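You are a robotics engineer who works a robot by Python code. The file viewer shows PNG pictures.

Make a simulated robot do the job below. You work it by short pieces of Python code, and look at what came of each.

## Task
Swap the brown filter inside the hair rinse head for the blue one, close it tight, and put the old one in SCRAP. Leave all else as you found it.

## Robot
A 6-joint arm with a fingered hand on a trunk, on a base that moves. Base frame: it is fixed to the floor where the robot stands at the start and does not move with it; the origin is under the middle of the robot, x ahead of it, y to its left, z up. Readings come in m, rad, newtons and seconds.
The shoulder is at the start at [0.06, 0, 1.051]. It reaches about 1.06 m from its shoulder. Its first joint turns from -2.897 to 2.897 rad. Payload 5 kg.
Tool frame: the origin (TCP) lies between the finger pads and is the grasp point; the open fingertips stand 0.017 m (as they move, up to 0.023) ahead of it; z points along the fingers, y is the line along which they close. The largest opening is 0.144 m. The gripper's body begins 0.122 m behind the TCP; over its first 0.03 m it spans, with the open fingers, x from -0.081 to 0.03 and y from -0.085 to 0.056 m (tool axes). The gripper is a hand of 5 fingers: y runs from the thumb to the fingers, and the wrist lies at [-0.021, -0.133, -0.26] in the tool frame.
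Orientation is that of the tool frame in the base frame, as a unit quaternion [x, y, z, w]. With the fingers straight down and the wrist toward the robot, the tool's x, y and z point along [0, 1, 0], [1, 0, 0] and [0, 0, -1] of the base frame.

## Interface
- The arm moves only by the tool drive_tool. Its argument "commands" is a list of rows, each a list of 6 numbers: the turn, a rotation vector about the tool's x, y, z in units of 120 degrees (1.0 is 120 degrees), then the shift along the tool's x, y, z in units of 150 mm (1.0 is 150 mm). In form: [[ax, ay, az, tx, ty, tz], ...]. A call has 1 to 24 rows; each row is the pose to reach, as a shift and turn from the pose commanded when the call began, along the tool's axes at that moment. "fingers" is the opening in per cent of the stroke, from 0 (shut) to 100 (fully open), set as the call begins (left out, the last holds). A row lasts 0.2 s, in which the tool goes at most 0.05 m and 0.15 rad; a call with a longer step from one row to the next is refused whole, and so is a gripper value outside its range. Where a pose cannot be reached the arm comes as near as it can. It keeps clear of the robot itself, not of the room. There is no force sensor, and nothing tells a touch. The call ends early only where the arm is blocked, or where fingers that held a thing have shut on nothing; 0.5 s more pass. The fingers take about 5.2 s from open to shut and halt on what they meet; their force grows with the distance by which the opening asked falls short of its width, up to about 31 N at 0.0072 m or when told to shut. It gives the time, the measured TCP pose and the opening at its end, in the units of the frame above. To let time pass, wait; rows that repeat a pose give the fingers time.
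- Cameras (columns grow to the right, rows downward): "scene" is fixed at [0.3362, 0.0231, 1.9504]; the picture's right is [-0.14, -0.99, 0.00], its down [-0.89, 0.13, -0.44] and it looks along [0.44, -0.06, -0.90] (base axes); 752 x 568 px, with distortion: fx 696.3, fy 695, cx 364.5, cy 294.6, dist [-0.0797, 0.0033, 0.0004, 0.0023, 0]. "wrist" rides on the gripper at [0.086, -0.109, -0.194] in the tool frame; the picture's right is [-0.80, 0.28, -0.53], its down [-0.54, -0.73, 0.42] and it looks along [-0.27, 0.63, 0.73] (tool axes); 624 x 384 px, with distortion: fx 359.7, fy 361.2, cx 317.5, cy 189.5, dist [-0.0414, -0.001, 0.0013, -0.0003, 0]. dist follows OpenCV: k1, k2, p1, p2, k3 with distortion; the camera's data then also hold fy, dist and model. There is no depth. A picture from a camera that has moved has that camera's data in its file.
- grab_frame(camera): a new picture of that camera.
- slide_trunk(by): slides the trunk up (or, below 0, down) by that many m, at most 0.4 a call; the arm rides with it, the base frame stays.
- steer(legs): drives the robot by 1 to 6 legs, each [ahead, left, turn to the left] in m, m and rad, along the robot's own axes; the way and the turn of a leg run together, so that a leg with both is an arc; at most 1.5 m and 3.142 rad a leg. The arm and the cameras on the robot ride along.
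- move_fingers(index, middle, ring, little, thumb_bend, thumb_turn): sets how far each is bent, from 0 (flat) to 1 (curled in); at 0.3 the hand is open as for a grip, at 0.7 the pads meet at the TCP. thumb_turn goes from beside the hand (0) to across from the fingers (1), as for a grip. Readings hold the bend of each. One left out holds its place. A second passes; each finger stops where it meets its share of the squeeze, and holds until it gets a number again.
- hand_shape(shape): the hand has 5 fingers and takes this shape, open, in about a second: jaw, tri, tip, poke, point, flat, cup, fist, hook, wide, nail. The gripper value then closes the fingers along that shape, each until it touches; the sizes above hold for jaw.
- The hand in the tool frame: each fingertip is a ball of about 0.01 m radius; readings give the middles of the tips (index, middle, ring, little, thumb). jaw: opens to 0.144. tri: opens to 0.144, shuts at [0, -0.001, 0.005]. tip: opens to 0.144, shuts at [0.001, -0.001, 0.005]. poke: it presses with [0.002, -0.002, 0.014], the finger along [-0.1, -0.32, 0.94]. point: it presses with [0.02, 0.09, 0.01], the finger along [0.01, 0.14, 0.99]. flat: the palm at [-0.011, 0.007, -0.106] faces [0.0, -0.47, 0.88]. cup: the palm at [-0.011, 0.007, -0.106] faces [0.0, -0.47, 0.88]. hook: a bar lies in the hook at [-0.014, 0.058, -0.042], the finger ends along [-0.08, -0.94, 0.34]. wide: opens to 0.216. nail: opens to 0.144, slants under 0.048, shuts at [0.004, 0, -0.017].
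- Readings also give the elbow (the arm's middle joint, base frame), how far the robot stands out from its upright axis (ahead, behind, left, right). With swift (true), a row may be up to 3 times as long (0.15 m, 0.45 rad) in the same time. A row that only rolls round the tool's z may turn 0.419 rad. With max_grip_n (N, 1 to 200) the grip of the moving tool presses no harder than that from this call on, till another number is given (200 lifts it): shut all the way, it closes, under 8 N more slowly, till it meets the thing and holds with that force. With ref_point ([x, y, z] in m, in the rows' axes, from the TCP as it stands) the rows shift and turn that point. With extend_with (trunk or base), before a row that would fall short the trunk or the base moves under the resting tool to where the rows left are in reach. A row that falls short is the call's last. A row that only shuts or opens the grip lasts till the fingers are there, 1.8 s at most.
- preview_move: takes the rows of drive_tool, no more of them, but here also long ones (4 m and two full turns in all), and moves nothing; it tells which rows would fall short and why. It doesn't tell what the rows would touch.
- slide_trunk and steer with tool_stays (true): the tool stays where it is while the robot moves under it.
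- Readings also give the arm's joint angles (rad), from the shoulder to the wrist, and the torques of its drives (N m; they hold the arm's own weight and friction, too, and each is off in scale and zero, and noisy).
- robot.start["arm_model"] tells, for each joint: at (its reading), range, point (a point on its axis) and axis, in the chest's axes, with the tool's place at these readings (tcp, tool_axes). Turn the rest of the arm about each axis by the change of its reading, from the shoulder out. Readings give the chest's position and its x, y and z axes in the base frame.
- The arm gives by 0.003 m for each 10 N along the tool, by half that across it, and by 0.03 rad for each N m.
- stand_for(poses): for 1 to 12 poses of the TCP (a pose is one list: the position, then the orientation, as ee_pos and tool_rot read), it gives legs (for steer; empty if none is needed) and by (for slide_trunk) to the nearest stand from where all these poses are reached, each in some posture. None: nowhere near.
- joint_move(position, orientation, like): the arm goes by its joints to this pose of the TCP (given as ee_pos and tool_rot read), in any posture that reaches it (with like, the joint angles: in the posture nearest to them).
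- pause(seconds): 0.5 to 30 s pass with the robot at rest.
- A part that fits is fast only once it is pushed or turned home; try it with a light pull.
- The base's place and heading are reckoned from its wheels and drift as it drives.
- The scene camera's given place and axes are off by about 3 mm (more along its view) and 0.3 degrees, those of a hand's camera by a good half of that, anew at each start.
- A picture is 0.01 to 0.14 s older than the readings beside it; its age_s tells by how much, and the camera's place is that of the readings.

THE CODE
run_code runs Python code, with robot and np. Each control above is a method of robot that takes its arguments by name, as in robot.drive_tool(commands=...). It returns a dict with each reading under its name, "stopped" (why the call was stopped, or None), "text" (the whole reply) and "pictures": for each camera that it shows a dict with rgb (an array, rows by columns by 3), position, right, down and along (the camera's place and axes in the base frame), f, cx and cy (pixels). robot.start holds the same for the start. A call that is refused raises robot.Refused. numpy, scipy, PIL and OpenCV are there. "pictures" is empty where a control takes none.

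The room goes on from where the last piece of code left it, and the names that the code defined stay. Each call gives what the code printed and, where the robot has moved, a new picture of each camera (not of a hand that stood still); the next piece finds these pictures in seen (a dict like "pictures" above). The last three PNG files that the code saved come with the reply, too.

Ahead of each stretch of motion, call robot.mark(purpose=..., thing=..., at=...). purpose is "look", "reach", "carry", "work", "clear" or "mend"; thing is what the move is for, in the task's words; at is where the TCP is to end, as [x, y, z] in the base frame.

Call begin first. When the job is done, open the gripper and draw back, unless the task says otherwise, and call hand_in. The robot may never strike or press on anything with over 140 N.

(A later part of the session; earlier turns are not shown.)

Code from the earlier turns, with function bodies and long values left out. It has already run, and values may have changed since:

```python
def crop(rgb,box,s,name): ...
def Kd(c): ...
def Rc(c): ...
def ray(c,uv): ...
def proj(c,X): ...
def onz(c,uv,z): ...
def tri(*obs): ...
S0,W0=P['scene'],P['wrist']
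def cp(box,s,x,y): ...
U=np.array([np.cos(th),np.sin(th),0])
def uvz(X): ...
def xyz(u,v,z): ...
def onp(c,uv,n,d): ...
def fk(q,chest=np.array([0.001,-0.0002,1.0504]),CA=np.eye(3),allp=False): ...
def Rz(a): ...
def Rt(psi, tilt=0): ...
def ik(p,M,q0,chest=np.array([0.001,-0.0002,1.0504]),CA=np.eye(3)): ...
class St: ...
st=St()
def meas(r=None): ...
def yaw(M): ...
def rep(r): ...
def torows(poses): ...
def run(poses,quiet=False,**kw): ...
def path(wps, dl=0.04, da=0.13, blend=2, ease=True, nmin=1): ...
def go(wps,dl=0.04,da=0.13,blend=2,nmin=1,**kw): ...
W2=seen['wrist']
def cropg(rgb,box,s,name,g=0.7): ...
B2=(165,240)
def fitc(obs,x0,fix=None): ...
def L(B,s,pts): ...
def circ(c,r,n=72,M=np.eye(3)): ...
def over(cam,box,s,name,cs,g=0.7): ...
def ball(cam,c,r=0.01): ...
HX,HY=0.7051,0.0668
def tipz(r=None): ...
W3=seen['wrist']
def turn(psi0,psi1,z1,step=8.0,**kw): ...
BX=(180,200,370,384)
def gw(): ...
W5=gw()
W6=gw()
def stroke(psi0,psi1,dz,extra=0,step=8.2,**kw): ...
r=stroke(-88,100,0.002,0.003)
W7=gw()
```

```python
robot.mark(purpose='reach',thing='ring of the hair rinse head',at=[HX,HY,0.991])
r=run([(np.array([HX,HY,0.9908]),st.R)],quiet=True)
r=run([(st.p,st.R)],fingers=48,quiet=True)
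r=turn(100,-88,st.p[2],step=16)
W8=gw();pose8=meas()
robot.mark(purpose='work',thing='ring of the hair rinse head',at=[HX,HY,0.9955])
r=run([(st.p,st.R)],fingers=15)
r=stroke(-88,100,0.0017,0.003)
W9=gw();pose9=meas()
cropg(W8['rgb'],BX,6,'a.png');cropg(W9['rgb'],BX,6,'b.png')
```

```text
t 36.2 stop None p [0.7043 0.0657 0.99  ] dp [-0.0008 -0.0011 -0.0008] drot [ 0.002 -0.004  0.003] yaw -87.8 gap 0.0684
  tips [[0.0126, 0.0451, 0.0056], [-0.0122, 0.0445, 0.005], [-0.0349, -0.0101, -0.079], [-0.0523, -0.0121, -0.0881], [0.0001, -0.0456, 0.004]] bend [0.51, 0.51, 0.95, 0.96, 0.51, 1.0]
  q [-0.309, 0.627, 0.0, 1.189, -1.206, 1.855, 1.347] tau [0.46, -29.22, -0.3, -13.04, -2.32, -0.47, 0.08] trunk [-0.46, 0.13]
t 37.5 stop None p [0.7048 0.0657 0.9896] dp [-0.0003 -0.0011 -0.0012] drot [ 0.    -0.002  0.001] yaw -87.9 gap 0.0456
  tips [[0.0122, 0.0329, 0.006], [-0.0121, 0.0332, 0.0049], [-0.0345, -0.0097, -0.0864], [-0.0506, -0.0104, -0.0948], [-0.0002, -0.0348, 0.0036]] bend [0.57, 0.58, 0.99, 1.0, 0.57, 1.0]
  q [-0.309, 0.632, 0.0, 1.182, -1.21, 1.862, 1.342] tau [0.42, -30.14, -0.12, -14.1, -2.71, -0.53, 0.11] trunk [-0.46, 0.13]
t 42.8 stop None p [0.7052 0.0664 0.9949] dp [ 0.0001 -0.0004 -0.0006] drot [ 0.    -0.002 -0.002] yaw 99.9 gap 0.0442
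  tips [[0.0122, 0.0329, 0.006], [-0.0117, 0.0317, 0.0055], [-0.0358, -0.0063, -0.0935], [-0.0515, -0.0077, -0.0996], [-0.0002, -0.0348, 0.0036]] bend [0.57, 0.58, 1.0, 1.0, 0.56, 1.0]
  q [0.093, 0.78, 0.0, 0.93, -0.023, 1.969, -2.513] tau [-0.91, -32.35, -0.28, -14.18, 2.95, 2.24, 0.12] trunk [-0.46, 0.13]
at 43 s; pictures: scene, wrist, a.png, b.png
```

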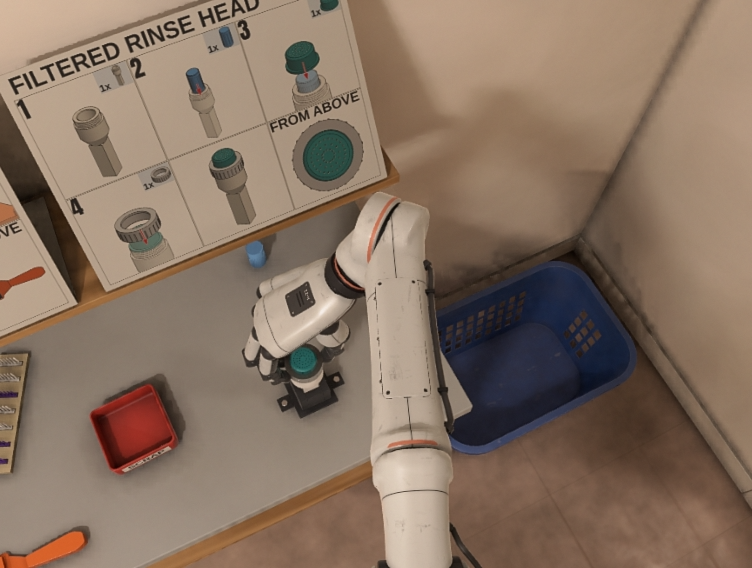

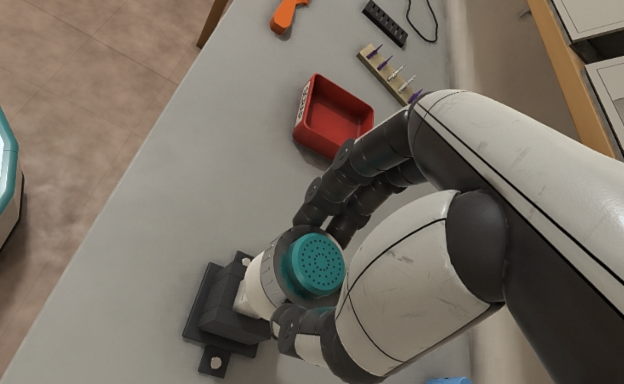

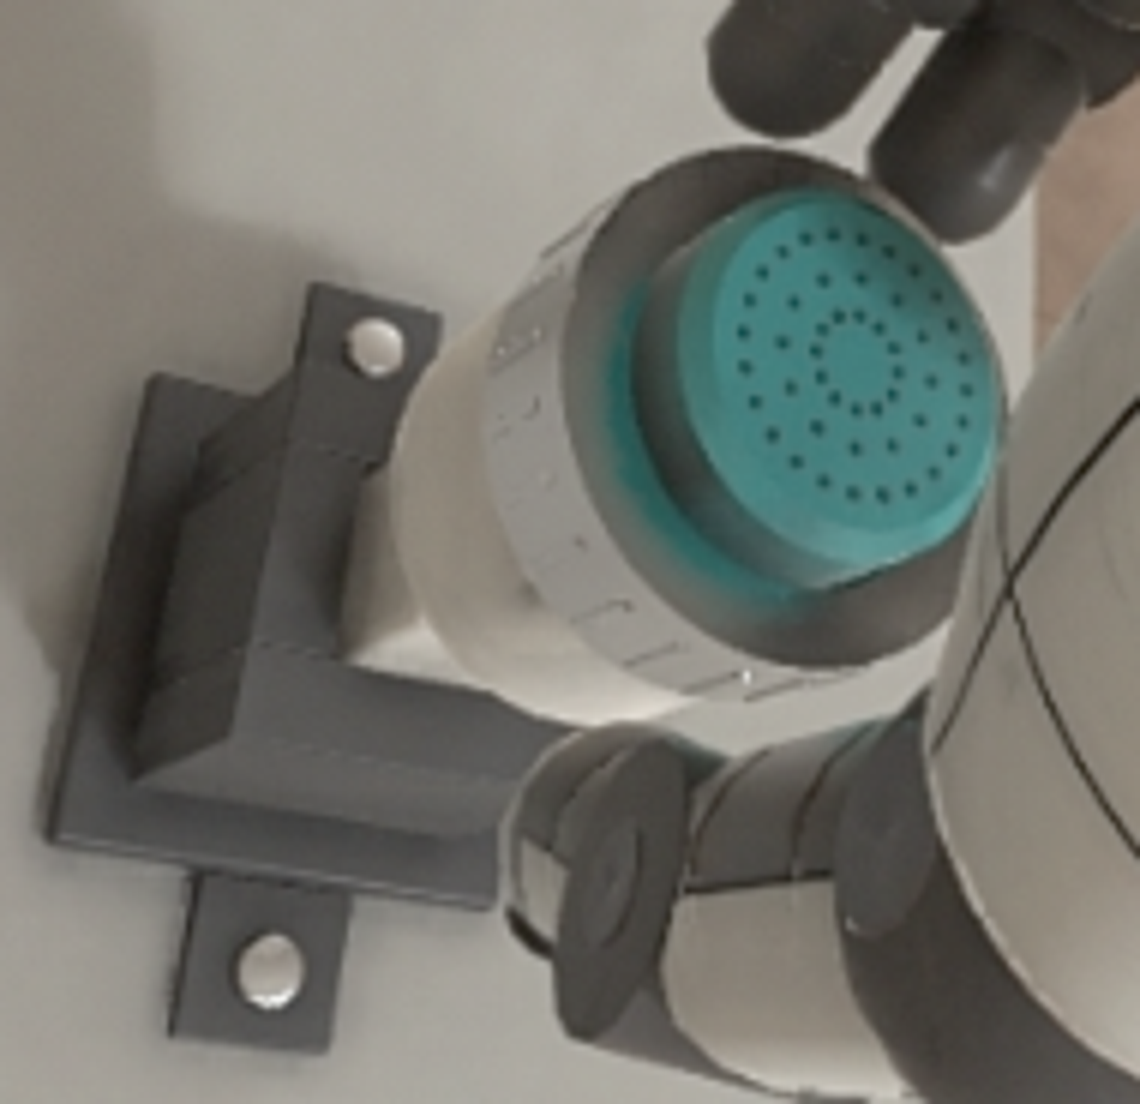

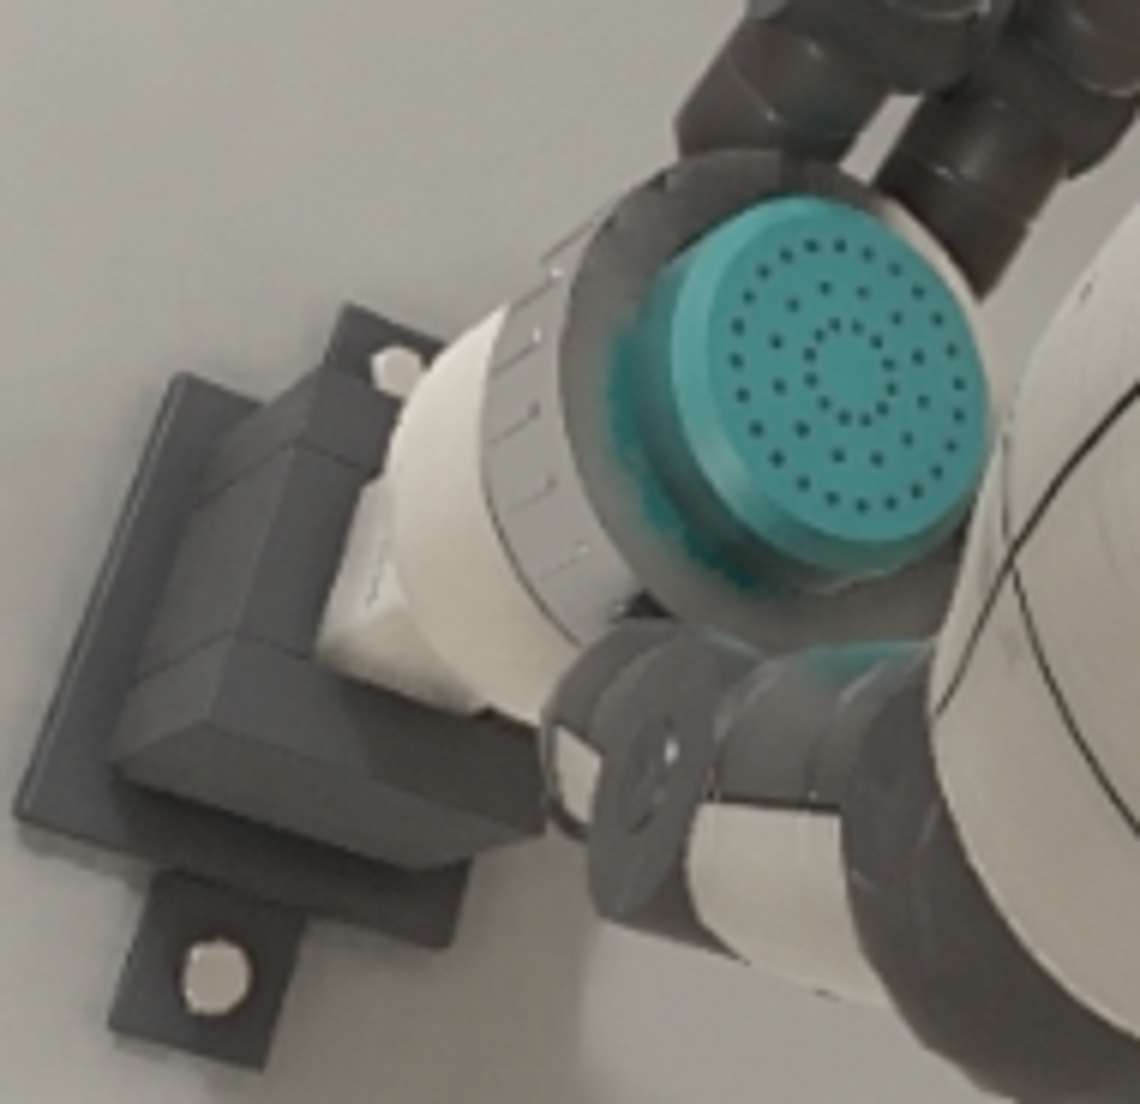

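```python
def onaxis(c,uv,xy=None):
    o,v=ray(c,uv);xy=np.array([HX,HY]) if xy is None else xy
    t=((xy-o[:2])@v[:2])/(v[:2]@v[:2]);return o+t*v
for n,c,uv,tx in (('3',W3,(876,357),None),('5',W5,(863,359),(383,590)),('6',W6,(869,361),None),('7',W7,(858,377),(377,598)),('8',W8,(858,363),None),('9',W9,(850,372),(370,602))):
    print(n,onaxis(c,cp(BX,6,*uv)), onp(c,cp(BX,6,*tx),U,np.array([HX,HY,0])@U-0.013) if tx else '')
```

```text
3 [0.7049 0.0669 1.0075] 
5 [0.7037 0.0676 1.0039] [0.6952 0.055  0.9084]
6 [0.706  0.0662 1.0053] 
7 [0.7077 0.0653 1.006 ] [0.6969 0.05   0.9183]
8 [0.7064 0.0659 1.0057] 
9 [0.7055 0.0666 1.006 ] [0.6961 0.0524 0.913 ]
at 43 s; pictures: none, as the robot has not moved
```

```python
robot.mark(purpose='reach',thing='ring of the hair rinse head',at=[HX,HY,0.9925])
r=run([(np.array([HX,HY,0.9925]),st.R)],quiet=True)
r=run([(st.p,st.R)],fingers=48,quiet=True)
r=turn(100,-88,st.p[2],step=16)
W10=gw();pose10=meas()
robot.mark(purpose='work',thing='ring of the hair rinse head',at=[HX,HY,0.997])
r=run([(st.p,st.R)],fingers=15)
r=stroke(-88,100,0.0017,0.003)
W11=gw();pose11=meas()
cropg(W10['rgb'],BX,6,'a.png');cropg(W11['rgb'],BX,6,'b.png')
```

```text
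t 49.8 stop None p [0.705  0.065  0.9925] dp [-0.0001 -0.0018  0.    ] drot [-0.006  0.002  0.003] yaw -87.8 gap 0.0686
  tips [[0.0121, 0.0446, 0.0059], [-0.012, 0.0451, 0.0042], [-0.0351, -0.0098, -0.0776], [-0.0517, -0.0108, -0.0868], [-0.0003, -0.0464, 0.0038]] bend [0.51, 0.51, 0.95, 0.96, 0.51, 1.0]
  q [-0.309, 0.63, 0.0, 1.183, -1.215, 1.862, 1.339] tau [0.55, -28.92, -0.11, -13.48, -2.36, -0.44, 0.07] trunk [-0.46, 0.13]
t 51.1 stop None p [0.7053 0.0652 0.9913] dp [ 0.0002 -0.0016 -0.0012] drot [-0.006  0.002  0.003] yaw -87.8 gap 0.043
  tips [[0.0134, 0.0314, 0.0057], [-0.0129, 0.0319, 0.0055], [-0.0345, -0.0107, -0.086], [-0.0513, -0.0104, -0.0941], [0.0, -0.036, 0.004]] bend [0.58, 0.58, 0.99, 1.0, 0.56, 1.0]
  q [-0.311, 0.63, 0.0, 1.183, -1.216, 1.864, 1.339] tau [0.52, -30.05, -0.2, -13.91, -2.42, -0.51, 0.07] trunk [-0.46, 0.13]
t 56.9 stop None p [0.7051 0.0652 0.9971] dp [ 0.     -0.0016 -0.0001] drot [-0.002 -0.002 -0.   ] yaw 100.0 gap 0.0421
  tips [[0.0128, 0.0308, 0.0062], [-0.0114, 0.0321, 0.0054], [-0.0352, -0.0062, -0.0935], [-0.0519, -0.007, -0.0996], [0.0, -0.036, 0.004]] bend [0.58, 0.58, 1.0, 1.0, 0.56, 1.0]
  q [0.091, 0.782, 0.0, 0.922, -0.03, 1.979, -2.515] tau [0.06, -31.65, -0.15, -13.23, 2.32, 1.75, 0.16] trunk [-0.46, 0.13]
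at 57 s; pictures: scene, wrist, a.png, b.png
```

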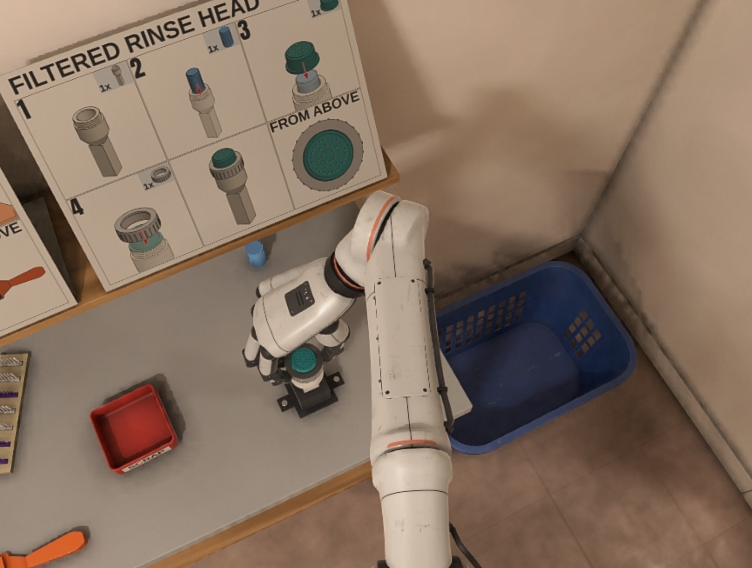

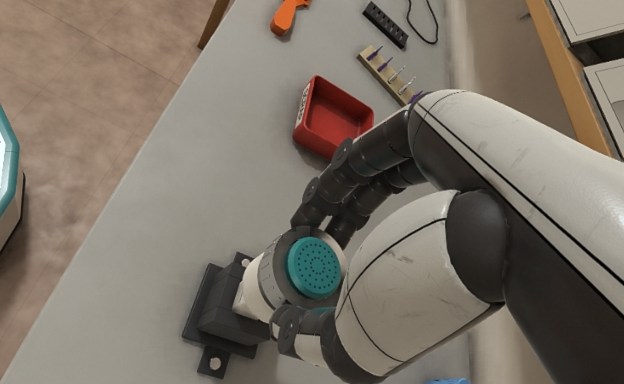

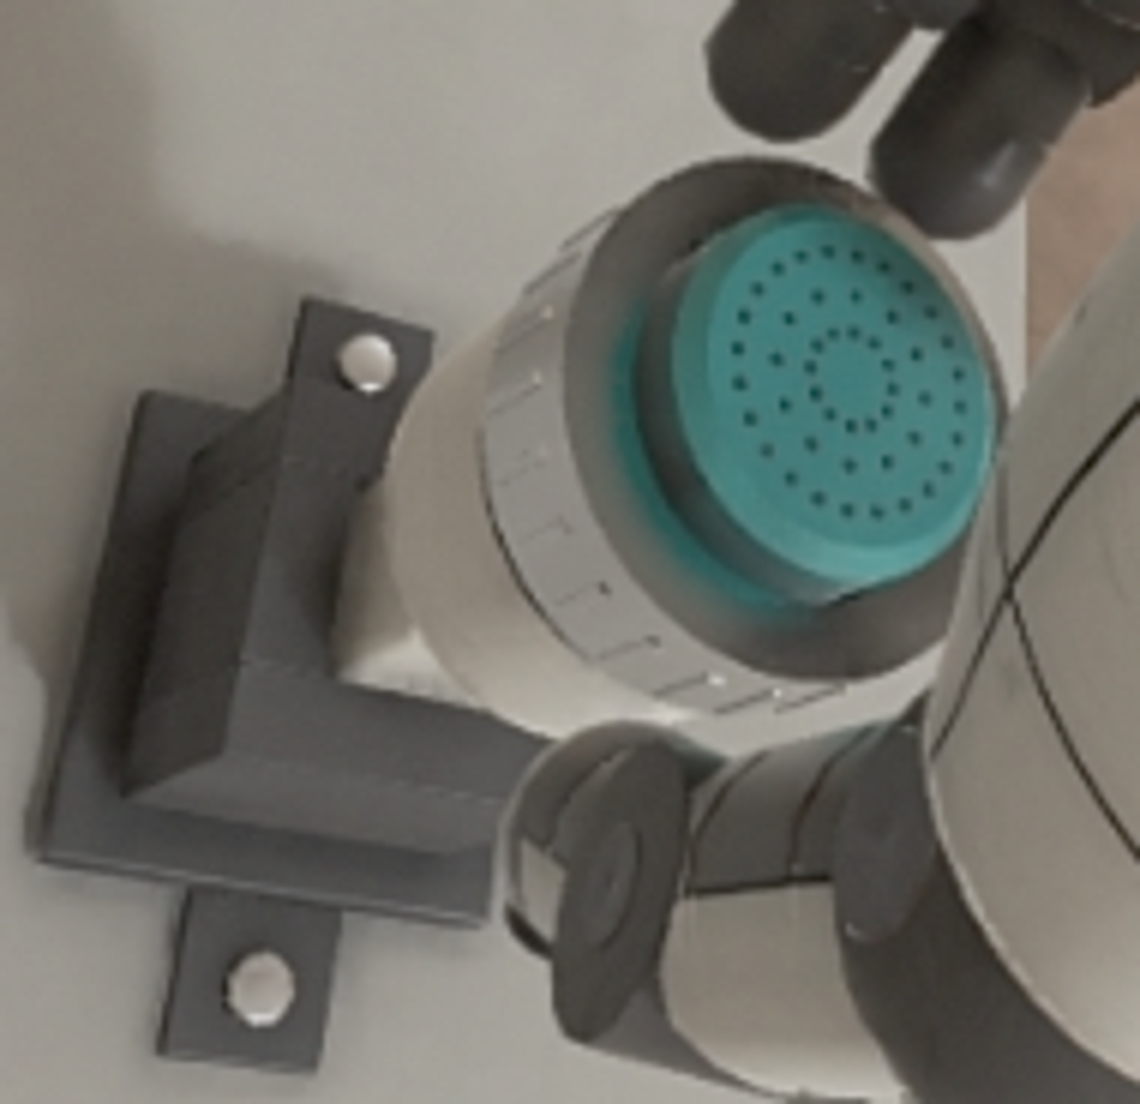

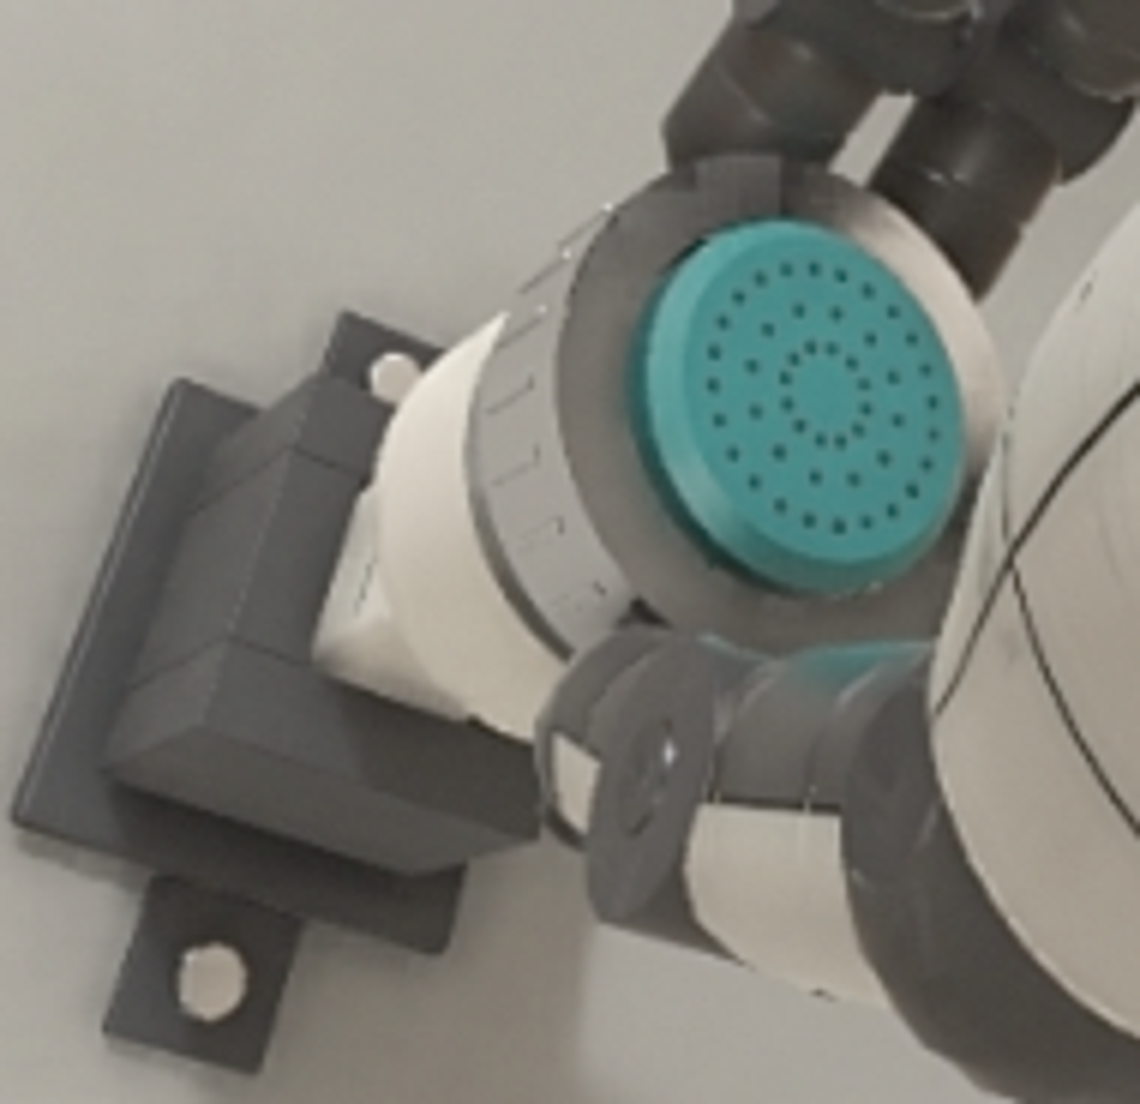

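```python
zt=0.851
RP=xyz(0.71,-0.30,0.8678);CPk=xyz(0.615,-0.25,0.87)
robot.mark(purpose='carry',thing='ring of the hair rinse head',at=list(RP))
r=go([([HX,HY,1.04],Rt(100))],dl=0.011)
W12=gw();pose12=meas()
cropg(W12['rgb'],BX,6,'a.png')
```

```text
t 58.6 stop None p [0.7048 0.0663 1.0396] dp [-0.0003 -0.0005 -0.0004] drot [ 0.    -0.002 -0.   ] yaw 100.0 gap 0.0419
  tips [[0.0136, 0.0319, 0.0061], [-0.0124, 0.0314, 0.0048], [-0.0352, -0.0062, -0.0935], [-0.0519, -0.007, -0.0996], [0.0021, -0.0348, 0.0041]] bend [0.57, 0.58, 1.0, 1.0, 0.56, 1.0]
  q [0.089, 0.787, 0.0, 0.808, -0.096, 2.11, -2.522] tau [0.29, -31.1, -0.34, -13.19, 2.2, 1.68, 0.1] trunk [-0.46, 0.13]
at 59 s; pictures: scene, wrist, a.png
```

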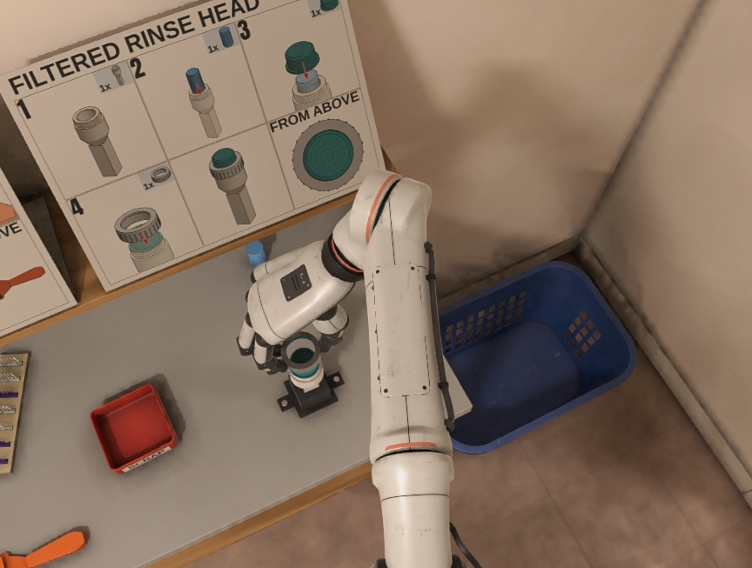

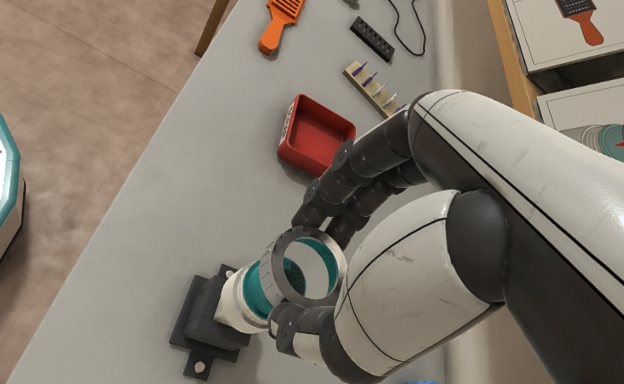

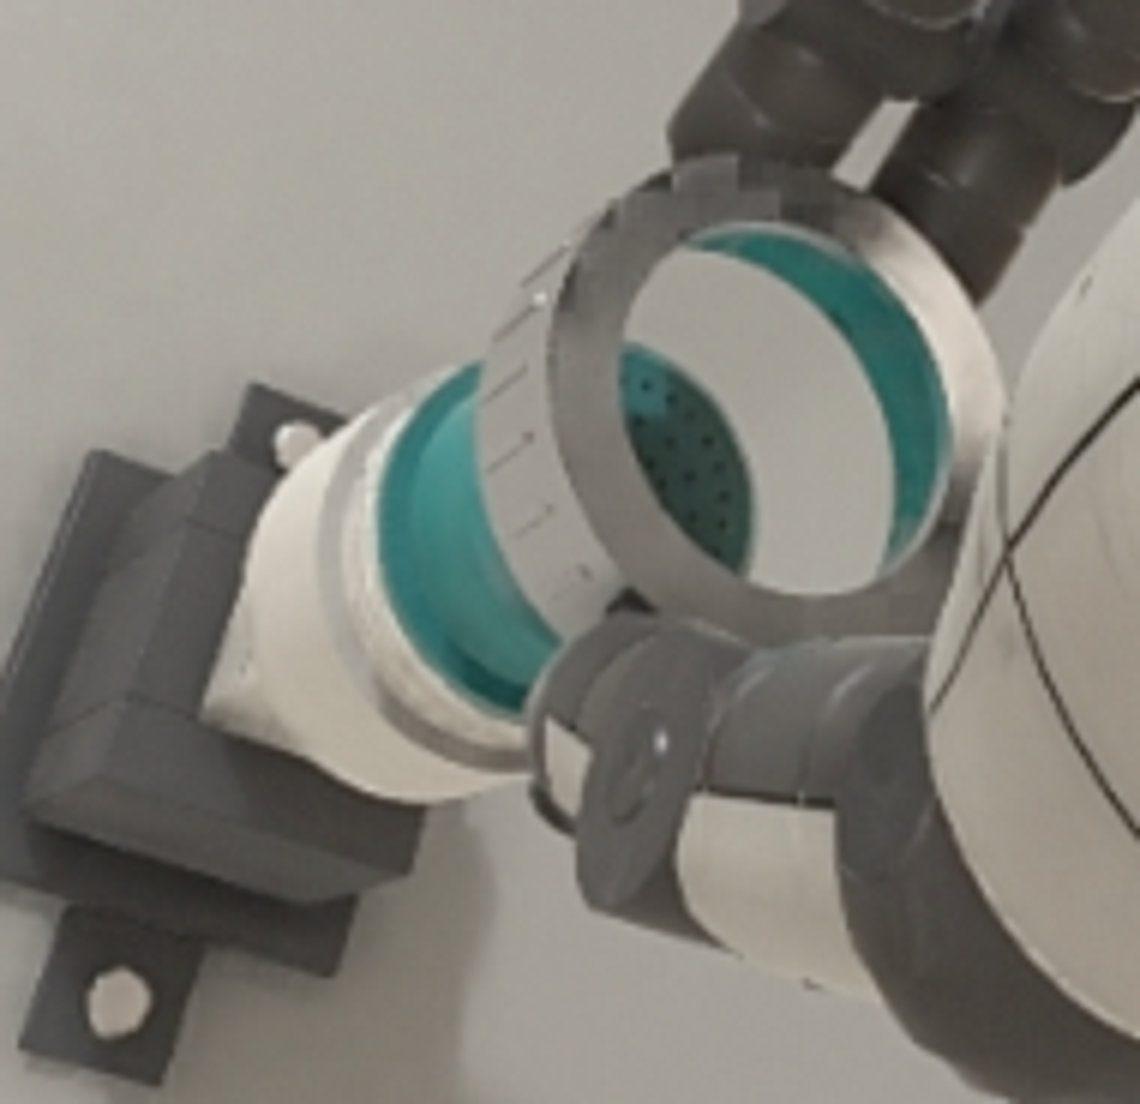

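```python
def chk(poses):
    q=np.array(st.r['joint angles']);ch=np.array(st.r['chest position']);mx=0;dq=0
    for p,M in poses:
        q2,e=ik(p,M,q,ch);mx=max(mx,e);dq=max(dq,np.abs(q2-q).max());q=q2
    print('ik err',round(mx,4),'max dq',round(dq,2),'q',q.round(2))
    return mx<0.002
def up(p,z): return np.array([p[0],p[1],z])
ps=path([(up(RP,1.035),Rt(65)),(up(RP,0.895),Rt(60)),(RP,Rt(60),0.009)],dl=0.035)
if chk(ps): r=run(ps)
W13=gw();pose13=meas()
cropg(W13['rgb'],BX,6,'a.png')
```

```text
ik err 0.0 max dq 0.11 q [ 0.29  0.86  0.    1.12  0.34  1.31 -2.01]
t 61.9 stop None p [ 0.7662 -0.0695  0.8679] dp [-0.0015 -0.0009  0.0001] drot [0.002 0.001 0.004] yaw 60.2 gap 0.0407
  tips [[0.0134, 0.0307, 0.006], [-0.0124, 0.0314, 0.0048], [-0.0352, -0.0062, -0.0935], [-0.0519, -0.007, -0.0996], [0.0005, -0.0341, 0.0039]] bend [0.58, 0.59, 1.0, 1.0, 0.57, 1.0]
  q [0.29, 0.855, 0.0, 1.114, 0.34, 1.319, -2.014] tau [0.24, -32.66, -0.14, -13.75, 2.14, 0.99, 0.1] trunk [-0.46, 0.13]
at 62 s; pictures: scene, wrist, a.png
```

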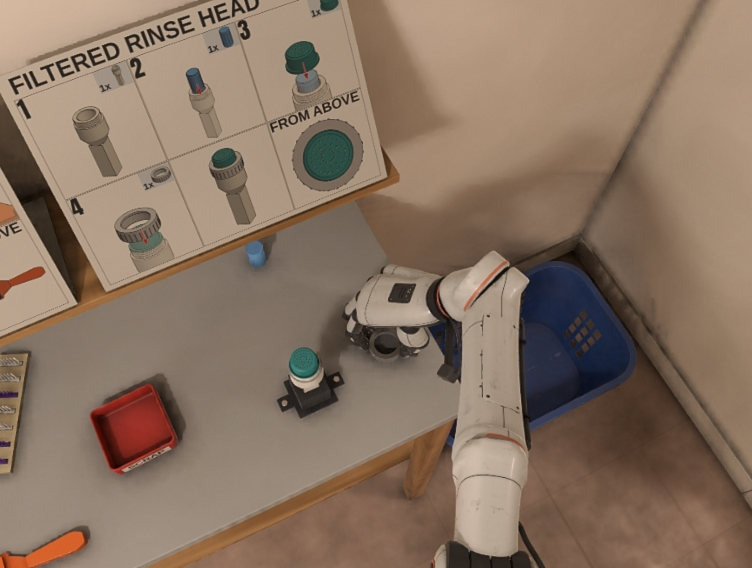

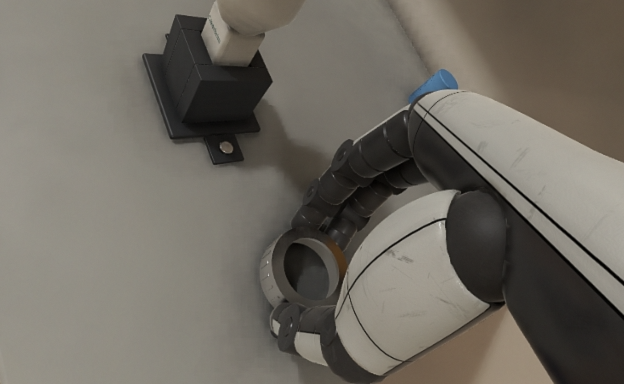

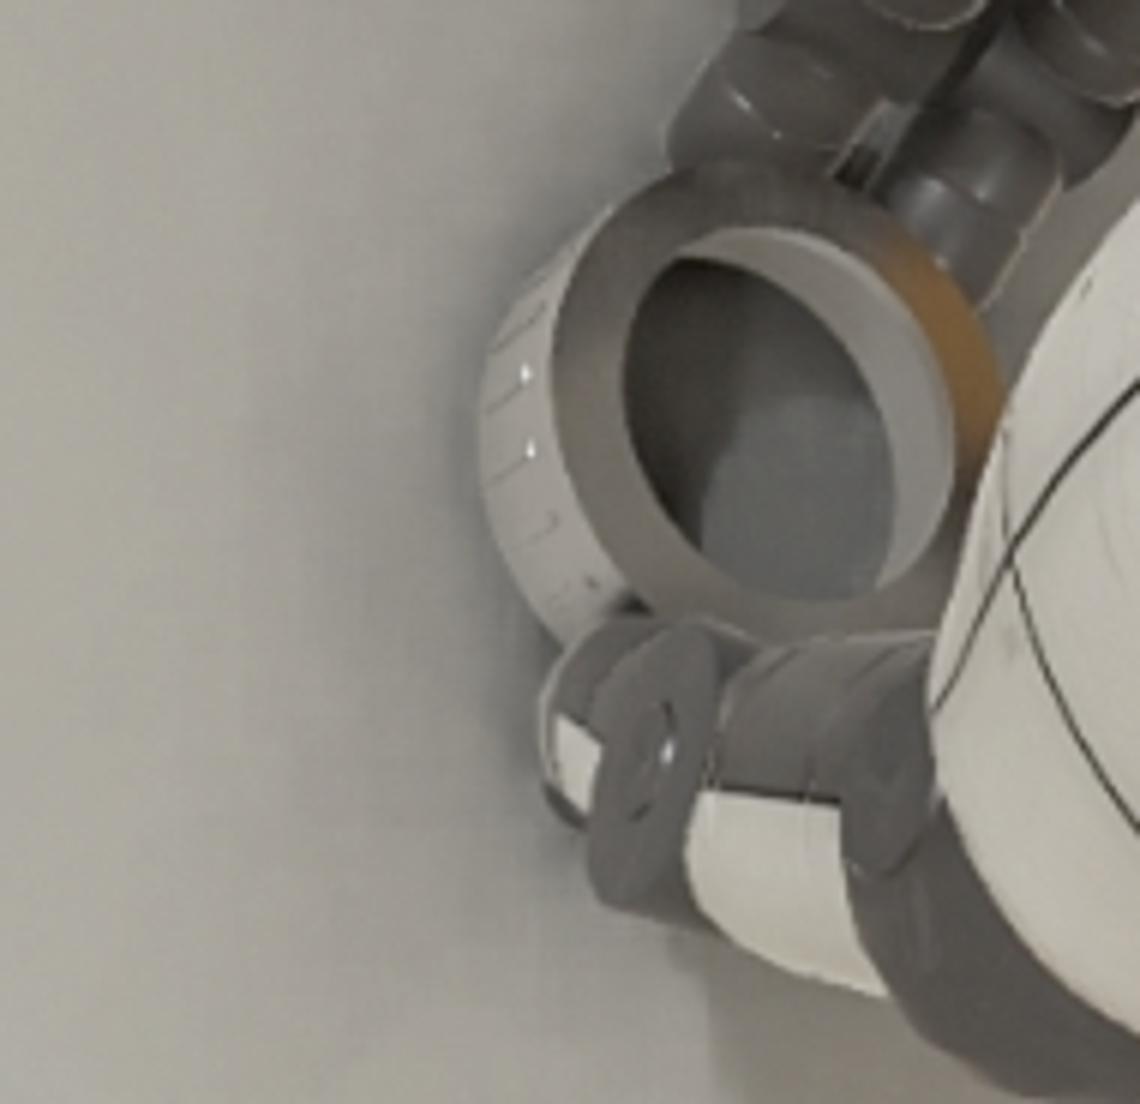

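```python
cropg(W13['rgb'],(130,40,290,175),7,'a.png')
print('flange',fitc([(W12,L(BX,6,[(470,367),(420,410),(388,470),(378,530),(395,600),(440,665),(500,710)]))],[HX,HY,.98,.022],{0:HX,1:HY}))
print('ring top',fitc([(W13,L(BX,6,[(620,205),(570,280),(553,370),(570,480),(630,585),(900,220),(970,305),(1003,390)]))],[.767,-.069,.87,.028],{3:0.0281}))
```

```text
flange (array([0.7051, 0.0668, 0.9783, 0.0226]), 0.00046)
ring top (array([ 0.7647, -0.0704,  0.8731,  0.0281]), 0.00013)
at 62 s; pictures: a.png
```

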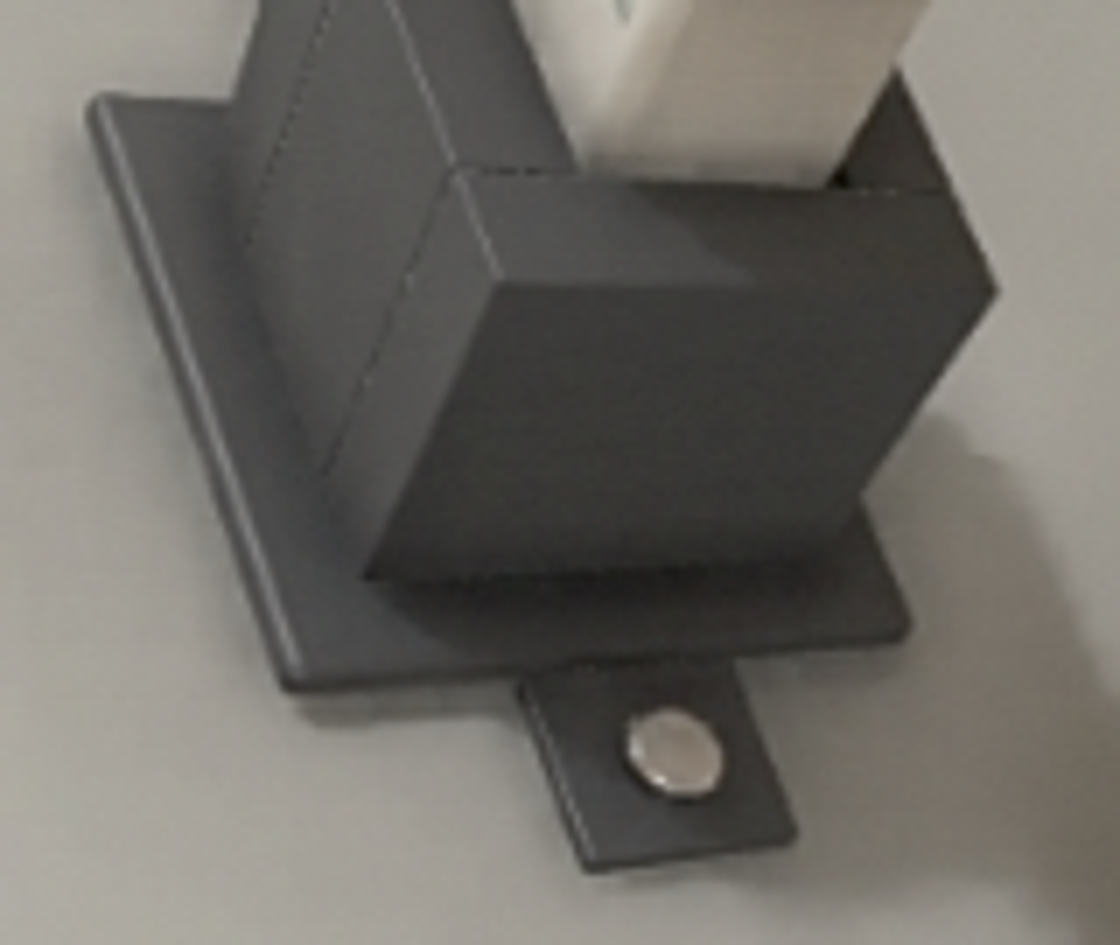

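```python
print(tri((W0,cp((0,0),6,643,298)),(W2,cp(B2,8,464,267)),(W13,cp((130,40),7,677,750)),(W12,cp(BX,6,120,1001))))
RP[2]=0.8665
r=run([(RP,st.R)])
robot.mark(purpose='clear',thing='ring of the hair rinse head',at=list(RP))
r=run([(st.p,st.R)],fingers=48)
W14=gw()
robot.mark(purpose='reach',thing='green spray cap of the hair rinse head',at=[HX,HY,0.999])
ps=path([(up(RP,0.90),Rt(60),0.02),(up(RP,1.045),Rt(45)),([HX,HY,1.05],Rt(20))],dl=0.04)
if chk(ps): r=run(ps)
W15=gw();pose15=meas()
cropg(W15['rgb'],BX,6,'a.png')
```

```text
(array([0.7199, 0.0209, 0.8544]), [0.0019, 0.001, 0.0005, 0.0029])
t 62.4 stop None p [ 0.7662 -0.0699  0.868 ] dp [-0.0015 -0.0013  0.0015] drot [0.002 0.001 0.004] yaw 60.2 gap 0.0407
  tips [[0.0134, 0.0307, 0.006], [-0.0124, 0.0314, 0.0048], [-0.0352, -0.0062, -0.0935], [-0.0519, -0.007, -0.0996], [-0.0001, -0.0343, 0.0046]] bend [0.58, 0.59, 1.0, 1.0, 0.57, 1.0]
  q [0.29, 0.857, 0.0, 1.114, 0.34, 1.319, -2.014] tau [0.54, -32.4, -0.29, -13.54, 1.98, 0.9, 0.04] trunk [-0.46, 0.13]
t 64.1 stop None p [ 0.7662 -0.0698  0.8679] dp [-0.0015 -0.0012  0.0014] drot [0.005 0.003 0.004] yaw 60.2 gap 0.0697
  tips [[0.0118, 0.0455, 0.0056], [-0.0122, 0.0449, 0.006], [-0.0356, -0.0096, -0.0789], [-0.0523, -0.011, -0.0883], [-0.0008, -0.046, 0.0036]] bend [0.5, 0.51, 0.95, 0.97, 0.5, 1.0]
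  q [0.29, 0.857, 0.0, 1.114, 0.342, 1.319, -2.014] tau [0.5, -32.32, -0.09, -13.66, 1.98, 1.01, 0.08] trunk [-0.46, 0.13]
ik err 0.0 max dq 0.22 q [-0.    0.24  0.    1.62  0.11  0.81 -0.75]
t 67.0 stop None p [0.7037 0.0669 1.0484] dp [-0.0014  0.0001 -0.0016] drot [ 0.     0.    -0.001] yaw 20.0 gap 0.0696
  tips [[0.0128, 0.0441, 0.0053], [-0.0122, 0.0449, 0.006], [-0.0356, -0.0096, -0.0789], [-0.0522, -0.0116, -0.0879], [-0.0008, -0.046, 0.0036]] bend [0.51, 0.51, 0.95, 0.96, 0.5, 1.0]
  q [-0.002, 0.23, 0.0, 1.623, 0.117, 0.808, -0.747] tau [0.43, -23.65, -0.24, -15.96, 0.84, -1.42, 0.01] trunk [-0.46, 0.13]
at 67 s; pictures: scene, wrist, a.png
```

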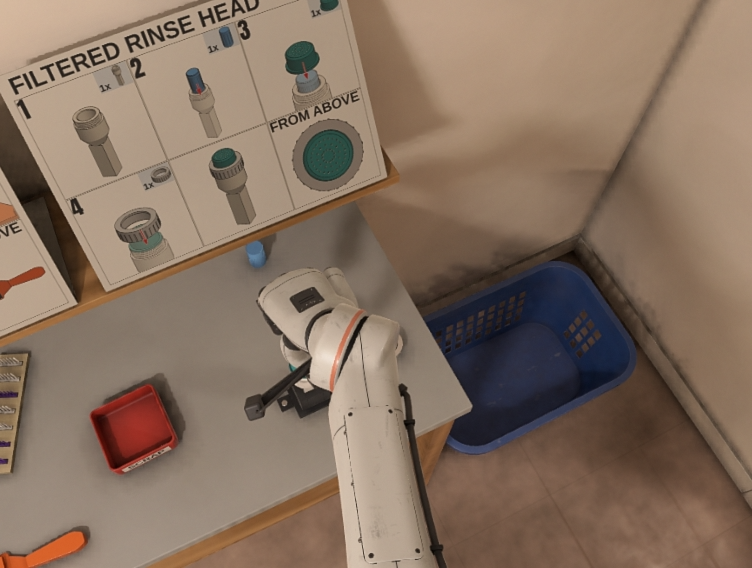

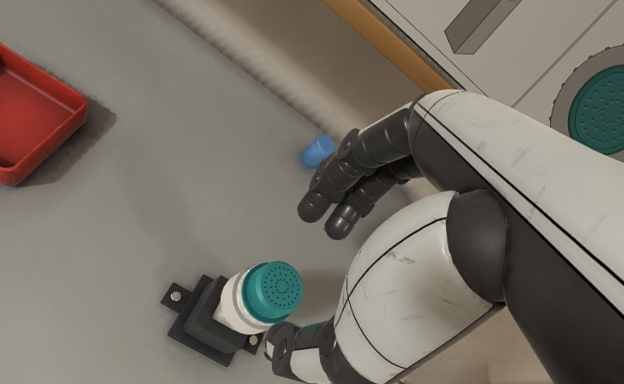

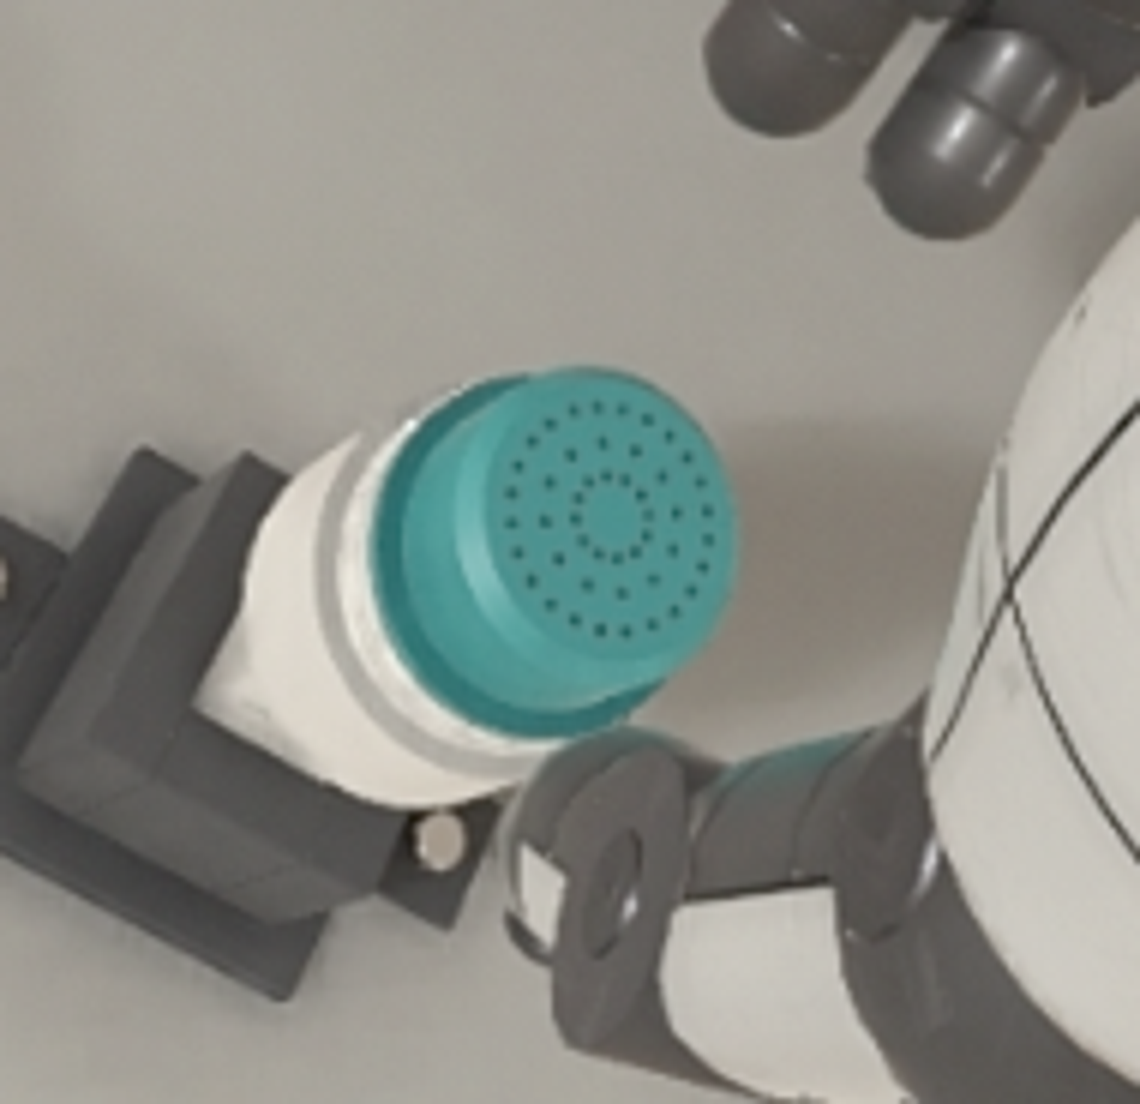

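```python
print('cap c',onz(W15,cp(BX,6,612,517),1.005))
o15=(W15,L(BX,6,[(500,377),(440,405),(390,470),(370,550),(390,630),(440,700),(500,735),(560,740)]))
o12=(W12,L(BX,6,[(470,367),(420,410),(388,470),(378,530),(395,600),(440,665),(500,710)]))
print('flange',fitc([o12,o15],[HX,HY,.98,.022]),fitc([o15],[HX,HY,.98,.022],{0:HX,1:HY}))
print('cap base',fitc([(W15,L(BX,6,[(480,402),(430,455),(403,540),(420,615),(470,680),(540,708),(600,700)]))],[HX,HY,.98,.022],{0:HX,1:HY}))
r=go([([HX,HY,0.9995],Rt(20))],dl=0.02,fingers=40)
r=run([(st.p,st.R)],fingers=5,max_grip_n=16)
print(tipz())
W16=gw();pose16=meas()
cropg(W16['rgb'],BX,6,'a.png')
```

```text
cap c [0.7053 0.0649 1.005 ]
flange (array([0.7054, 0.0646, 0.9848, 0.0234]), 0.00029) (array([0.7051, 0.0668, 0.9846, 0.0225]), 0.00125)
cap base (array([0.7051, 0.0668, 0.9895, 0.02  ]), 0.00114)
t 68.2 stop None p [0.7049 0.0669 0.9986] dp [-0.0002  0.0001 -0.0009] drot [ 0.003 -0.002  0.002] yaw 20.1 gap 0.0589
  tips [[0.0125, 0.0385, 0.006], [-0.0128, 0.039, 0.0052], [-0.0356, -0.0096, -0.0789], [-0.0511, -0.0122, -0.0881], [0.0004, -0.0392, 0.0039]] bend [0.54, 0.54, 0.95, 0.96, 0.53, 1.0]
  q [0.0, 0.267, 0.0, 1.698, 0.206, 0.686, -0.784] tau [0.67, -24.7, -0.15, -15.03, 0.85, -1.3, 0.07] trunk [-0.46, 0.13]
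t 69.5 stop None p [0.7046 0.0673 0.9992] dp [-0.0005  0.0005 -0.0003] drot [ 0.002 -0.004  0.002] yaw 20.1 gap 0.0325
  tips [[0.0117, 0.0232, 0.005], [-0.0121, 0.0249, 0.0059], [-0.0353, -0.0091, -0.0844], [-0.052, -0.0106, -0.0922], [-0.0008, -0.0297, 0.0047]] bend [0.63, 0.62, 0.97, 0.98, 0.6, 1.0]
  q [0.0, 0.265, 0.0, 1.7, 0.206, 0.686, -0.782] tau [0.19, -22.76, -0.11, -14.49, 0.61, -1.05, 0.11] trunk [-0.46, 0.13]
[[0.7224 0.0863 0.9943]
 [0.7322 0.0645 0.9934]
 [0.677  0.0563 0.9944]]
at 70 s; pictures: scene, wrist, a.png
```

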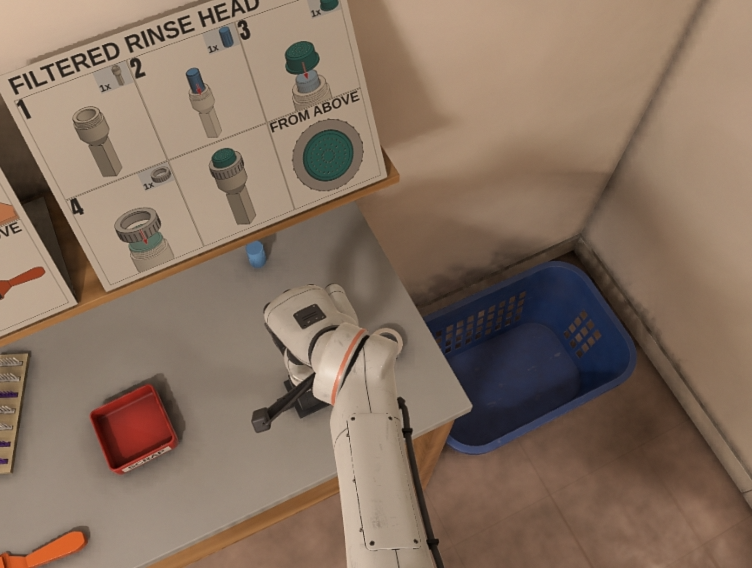

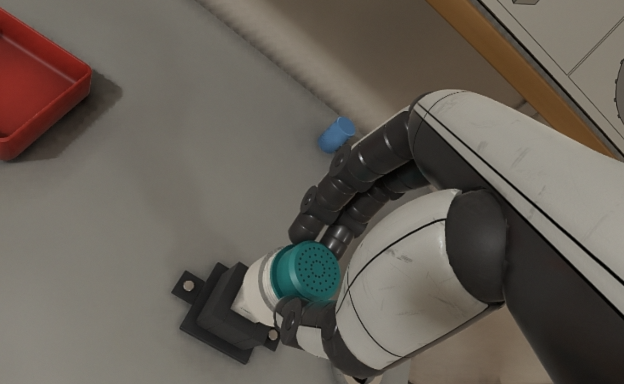

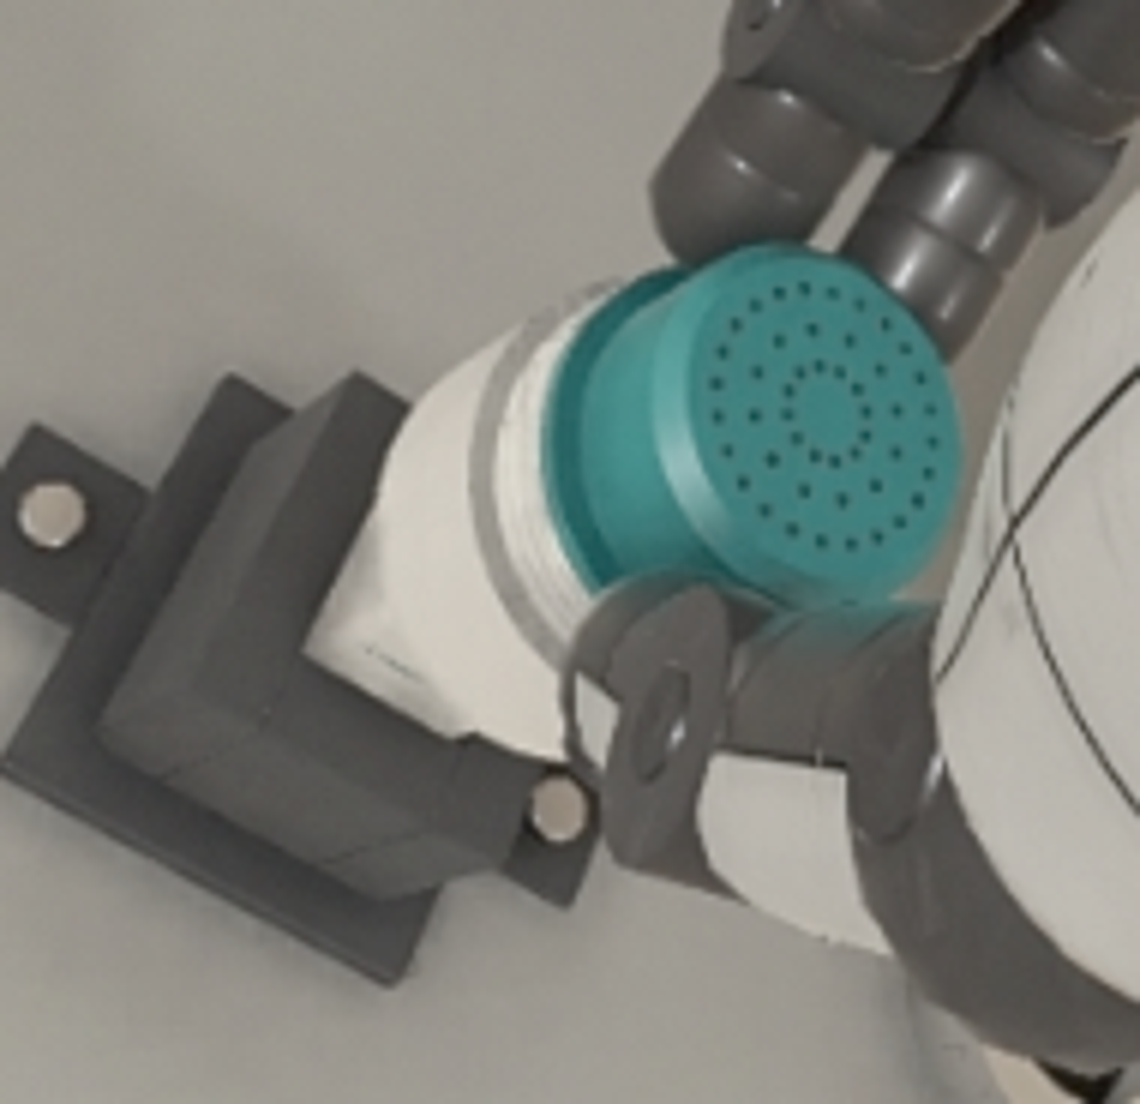

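```python
robot.mark(purpose='carry',thing='green spray cap of the hair rinse head',at=list(CPk))
r=go([([HX,HY,1.05],Rt(20))],dl=0.01)
W17=gw();pose17=meas()
cropg(W17['rgb'],BX,6,'a.png')
```

```text
t 71.6 stop None p [0.7047 0.0672 1.0512] dp [-0.0004  0.0004  0.0012] drot [ 0.002 -0.001  0.002] yaw 20.1 gap 0.0297
  tips [[0.0131, 0.0232, 0.0062], [-0.0126, 0.0242, 0.0062], [-0.0362, -0.0077, -0.0924], [-0.0535, -0.008, -0.0994], [-0.0004, -0.0283, 0.0043]] bend [0.62, 0.62, 1.0, 1.0, 0.6, 1.0]
  q [0.0, 0.232, 0.0, 1.616, 0.117, 0.815, -0.752] tau [0.55, -23.28, -0.29, -16.0, 0.82, -1.25, 0.03] trunk [-0.46, 0.13]
at 72 s; pictures: scene, wrist, a.png
```

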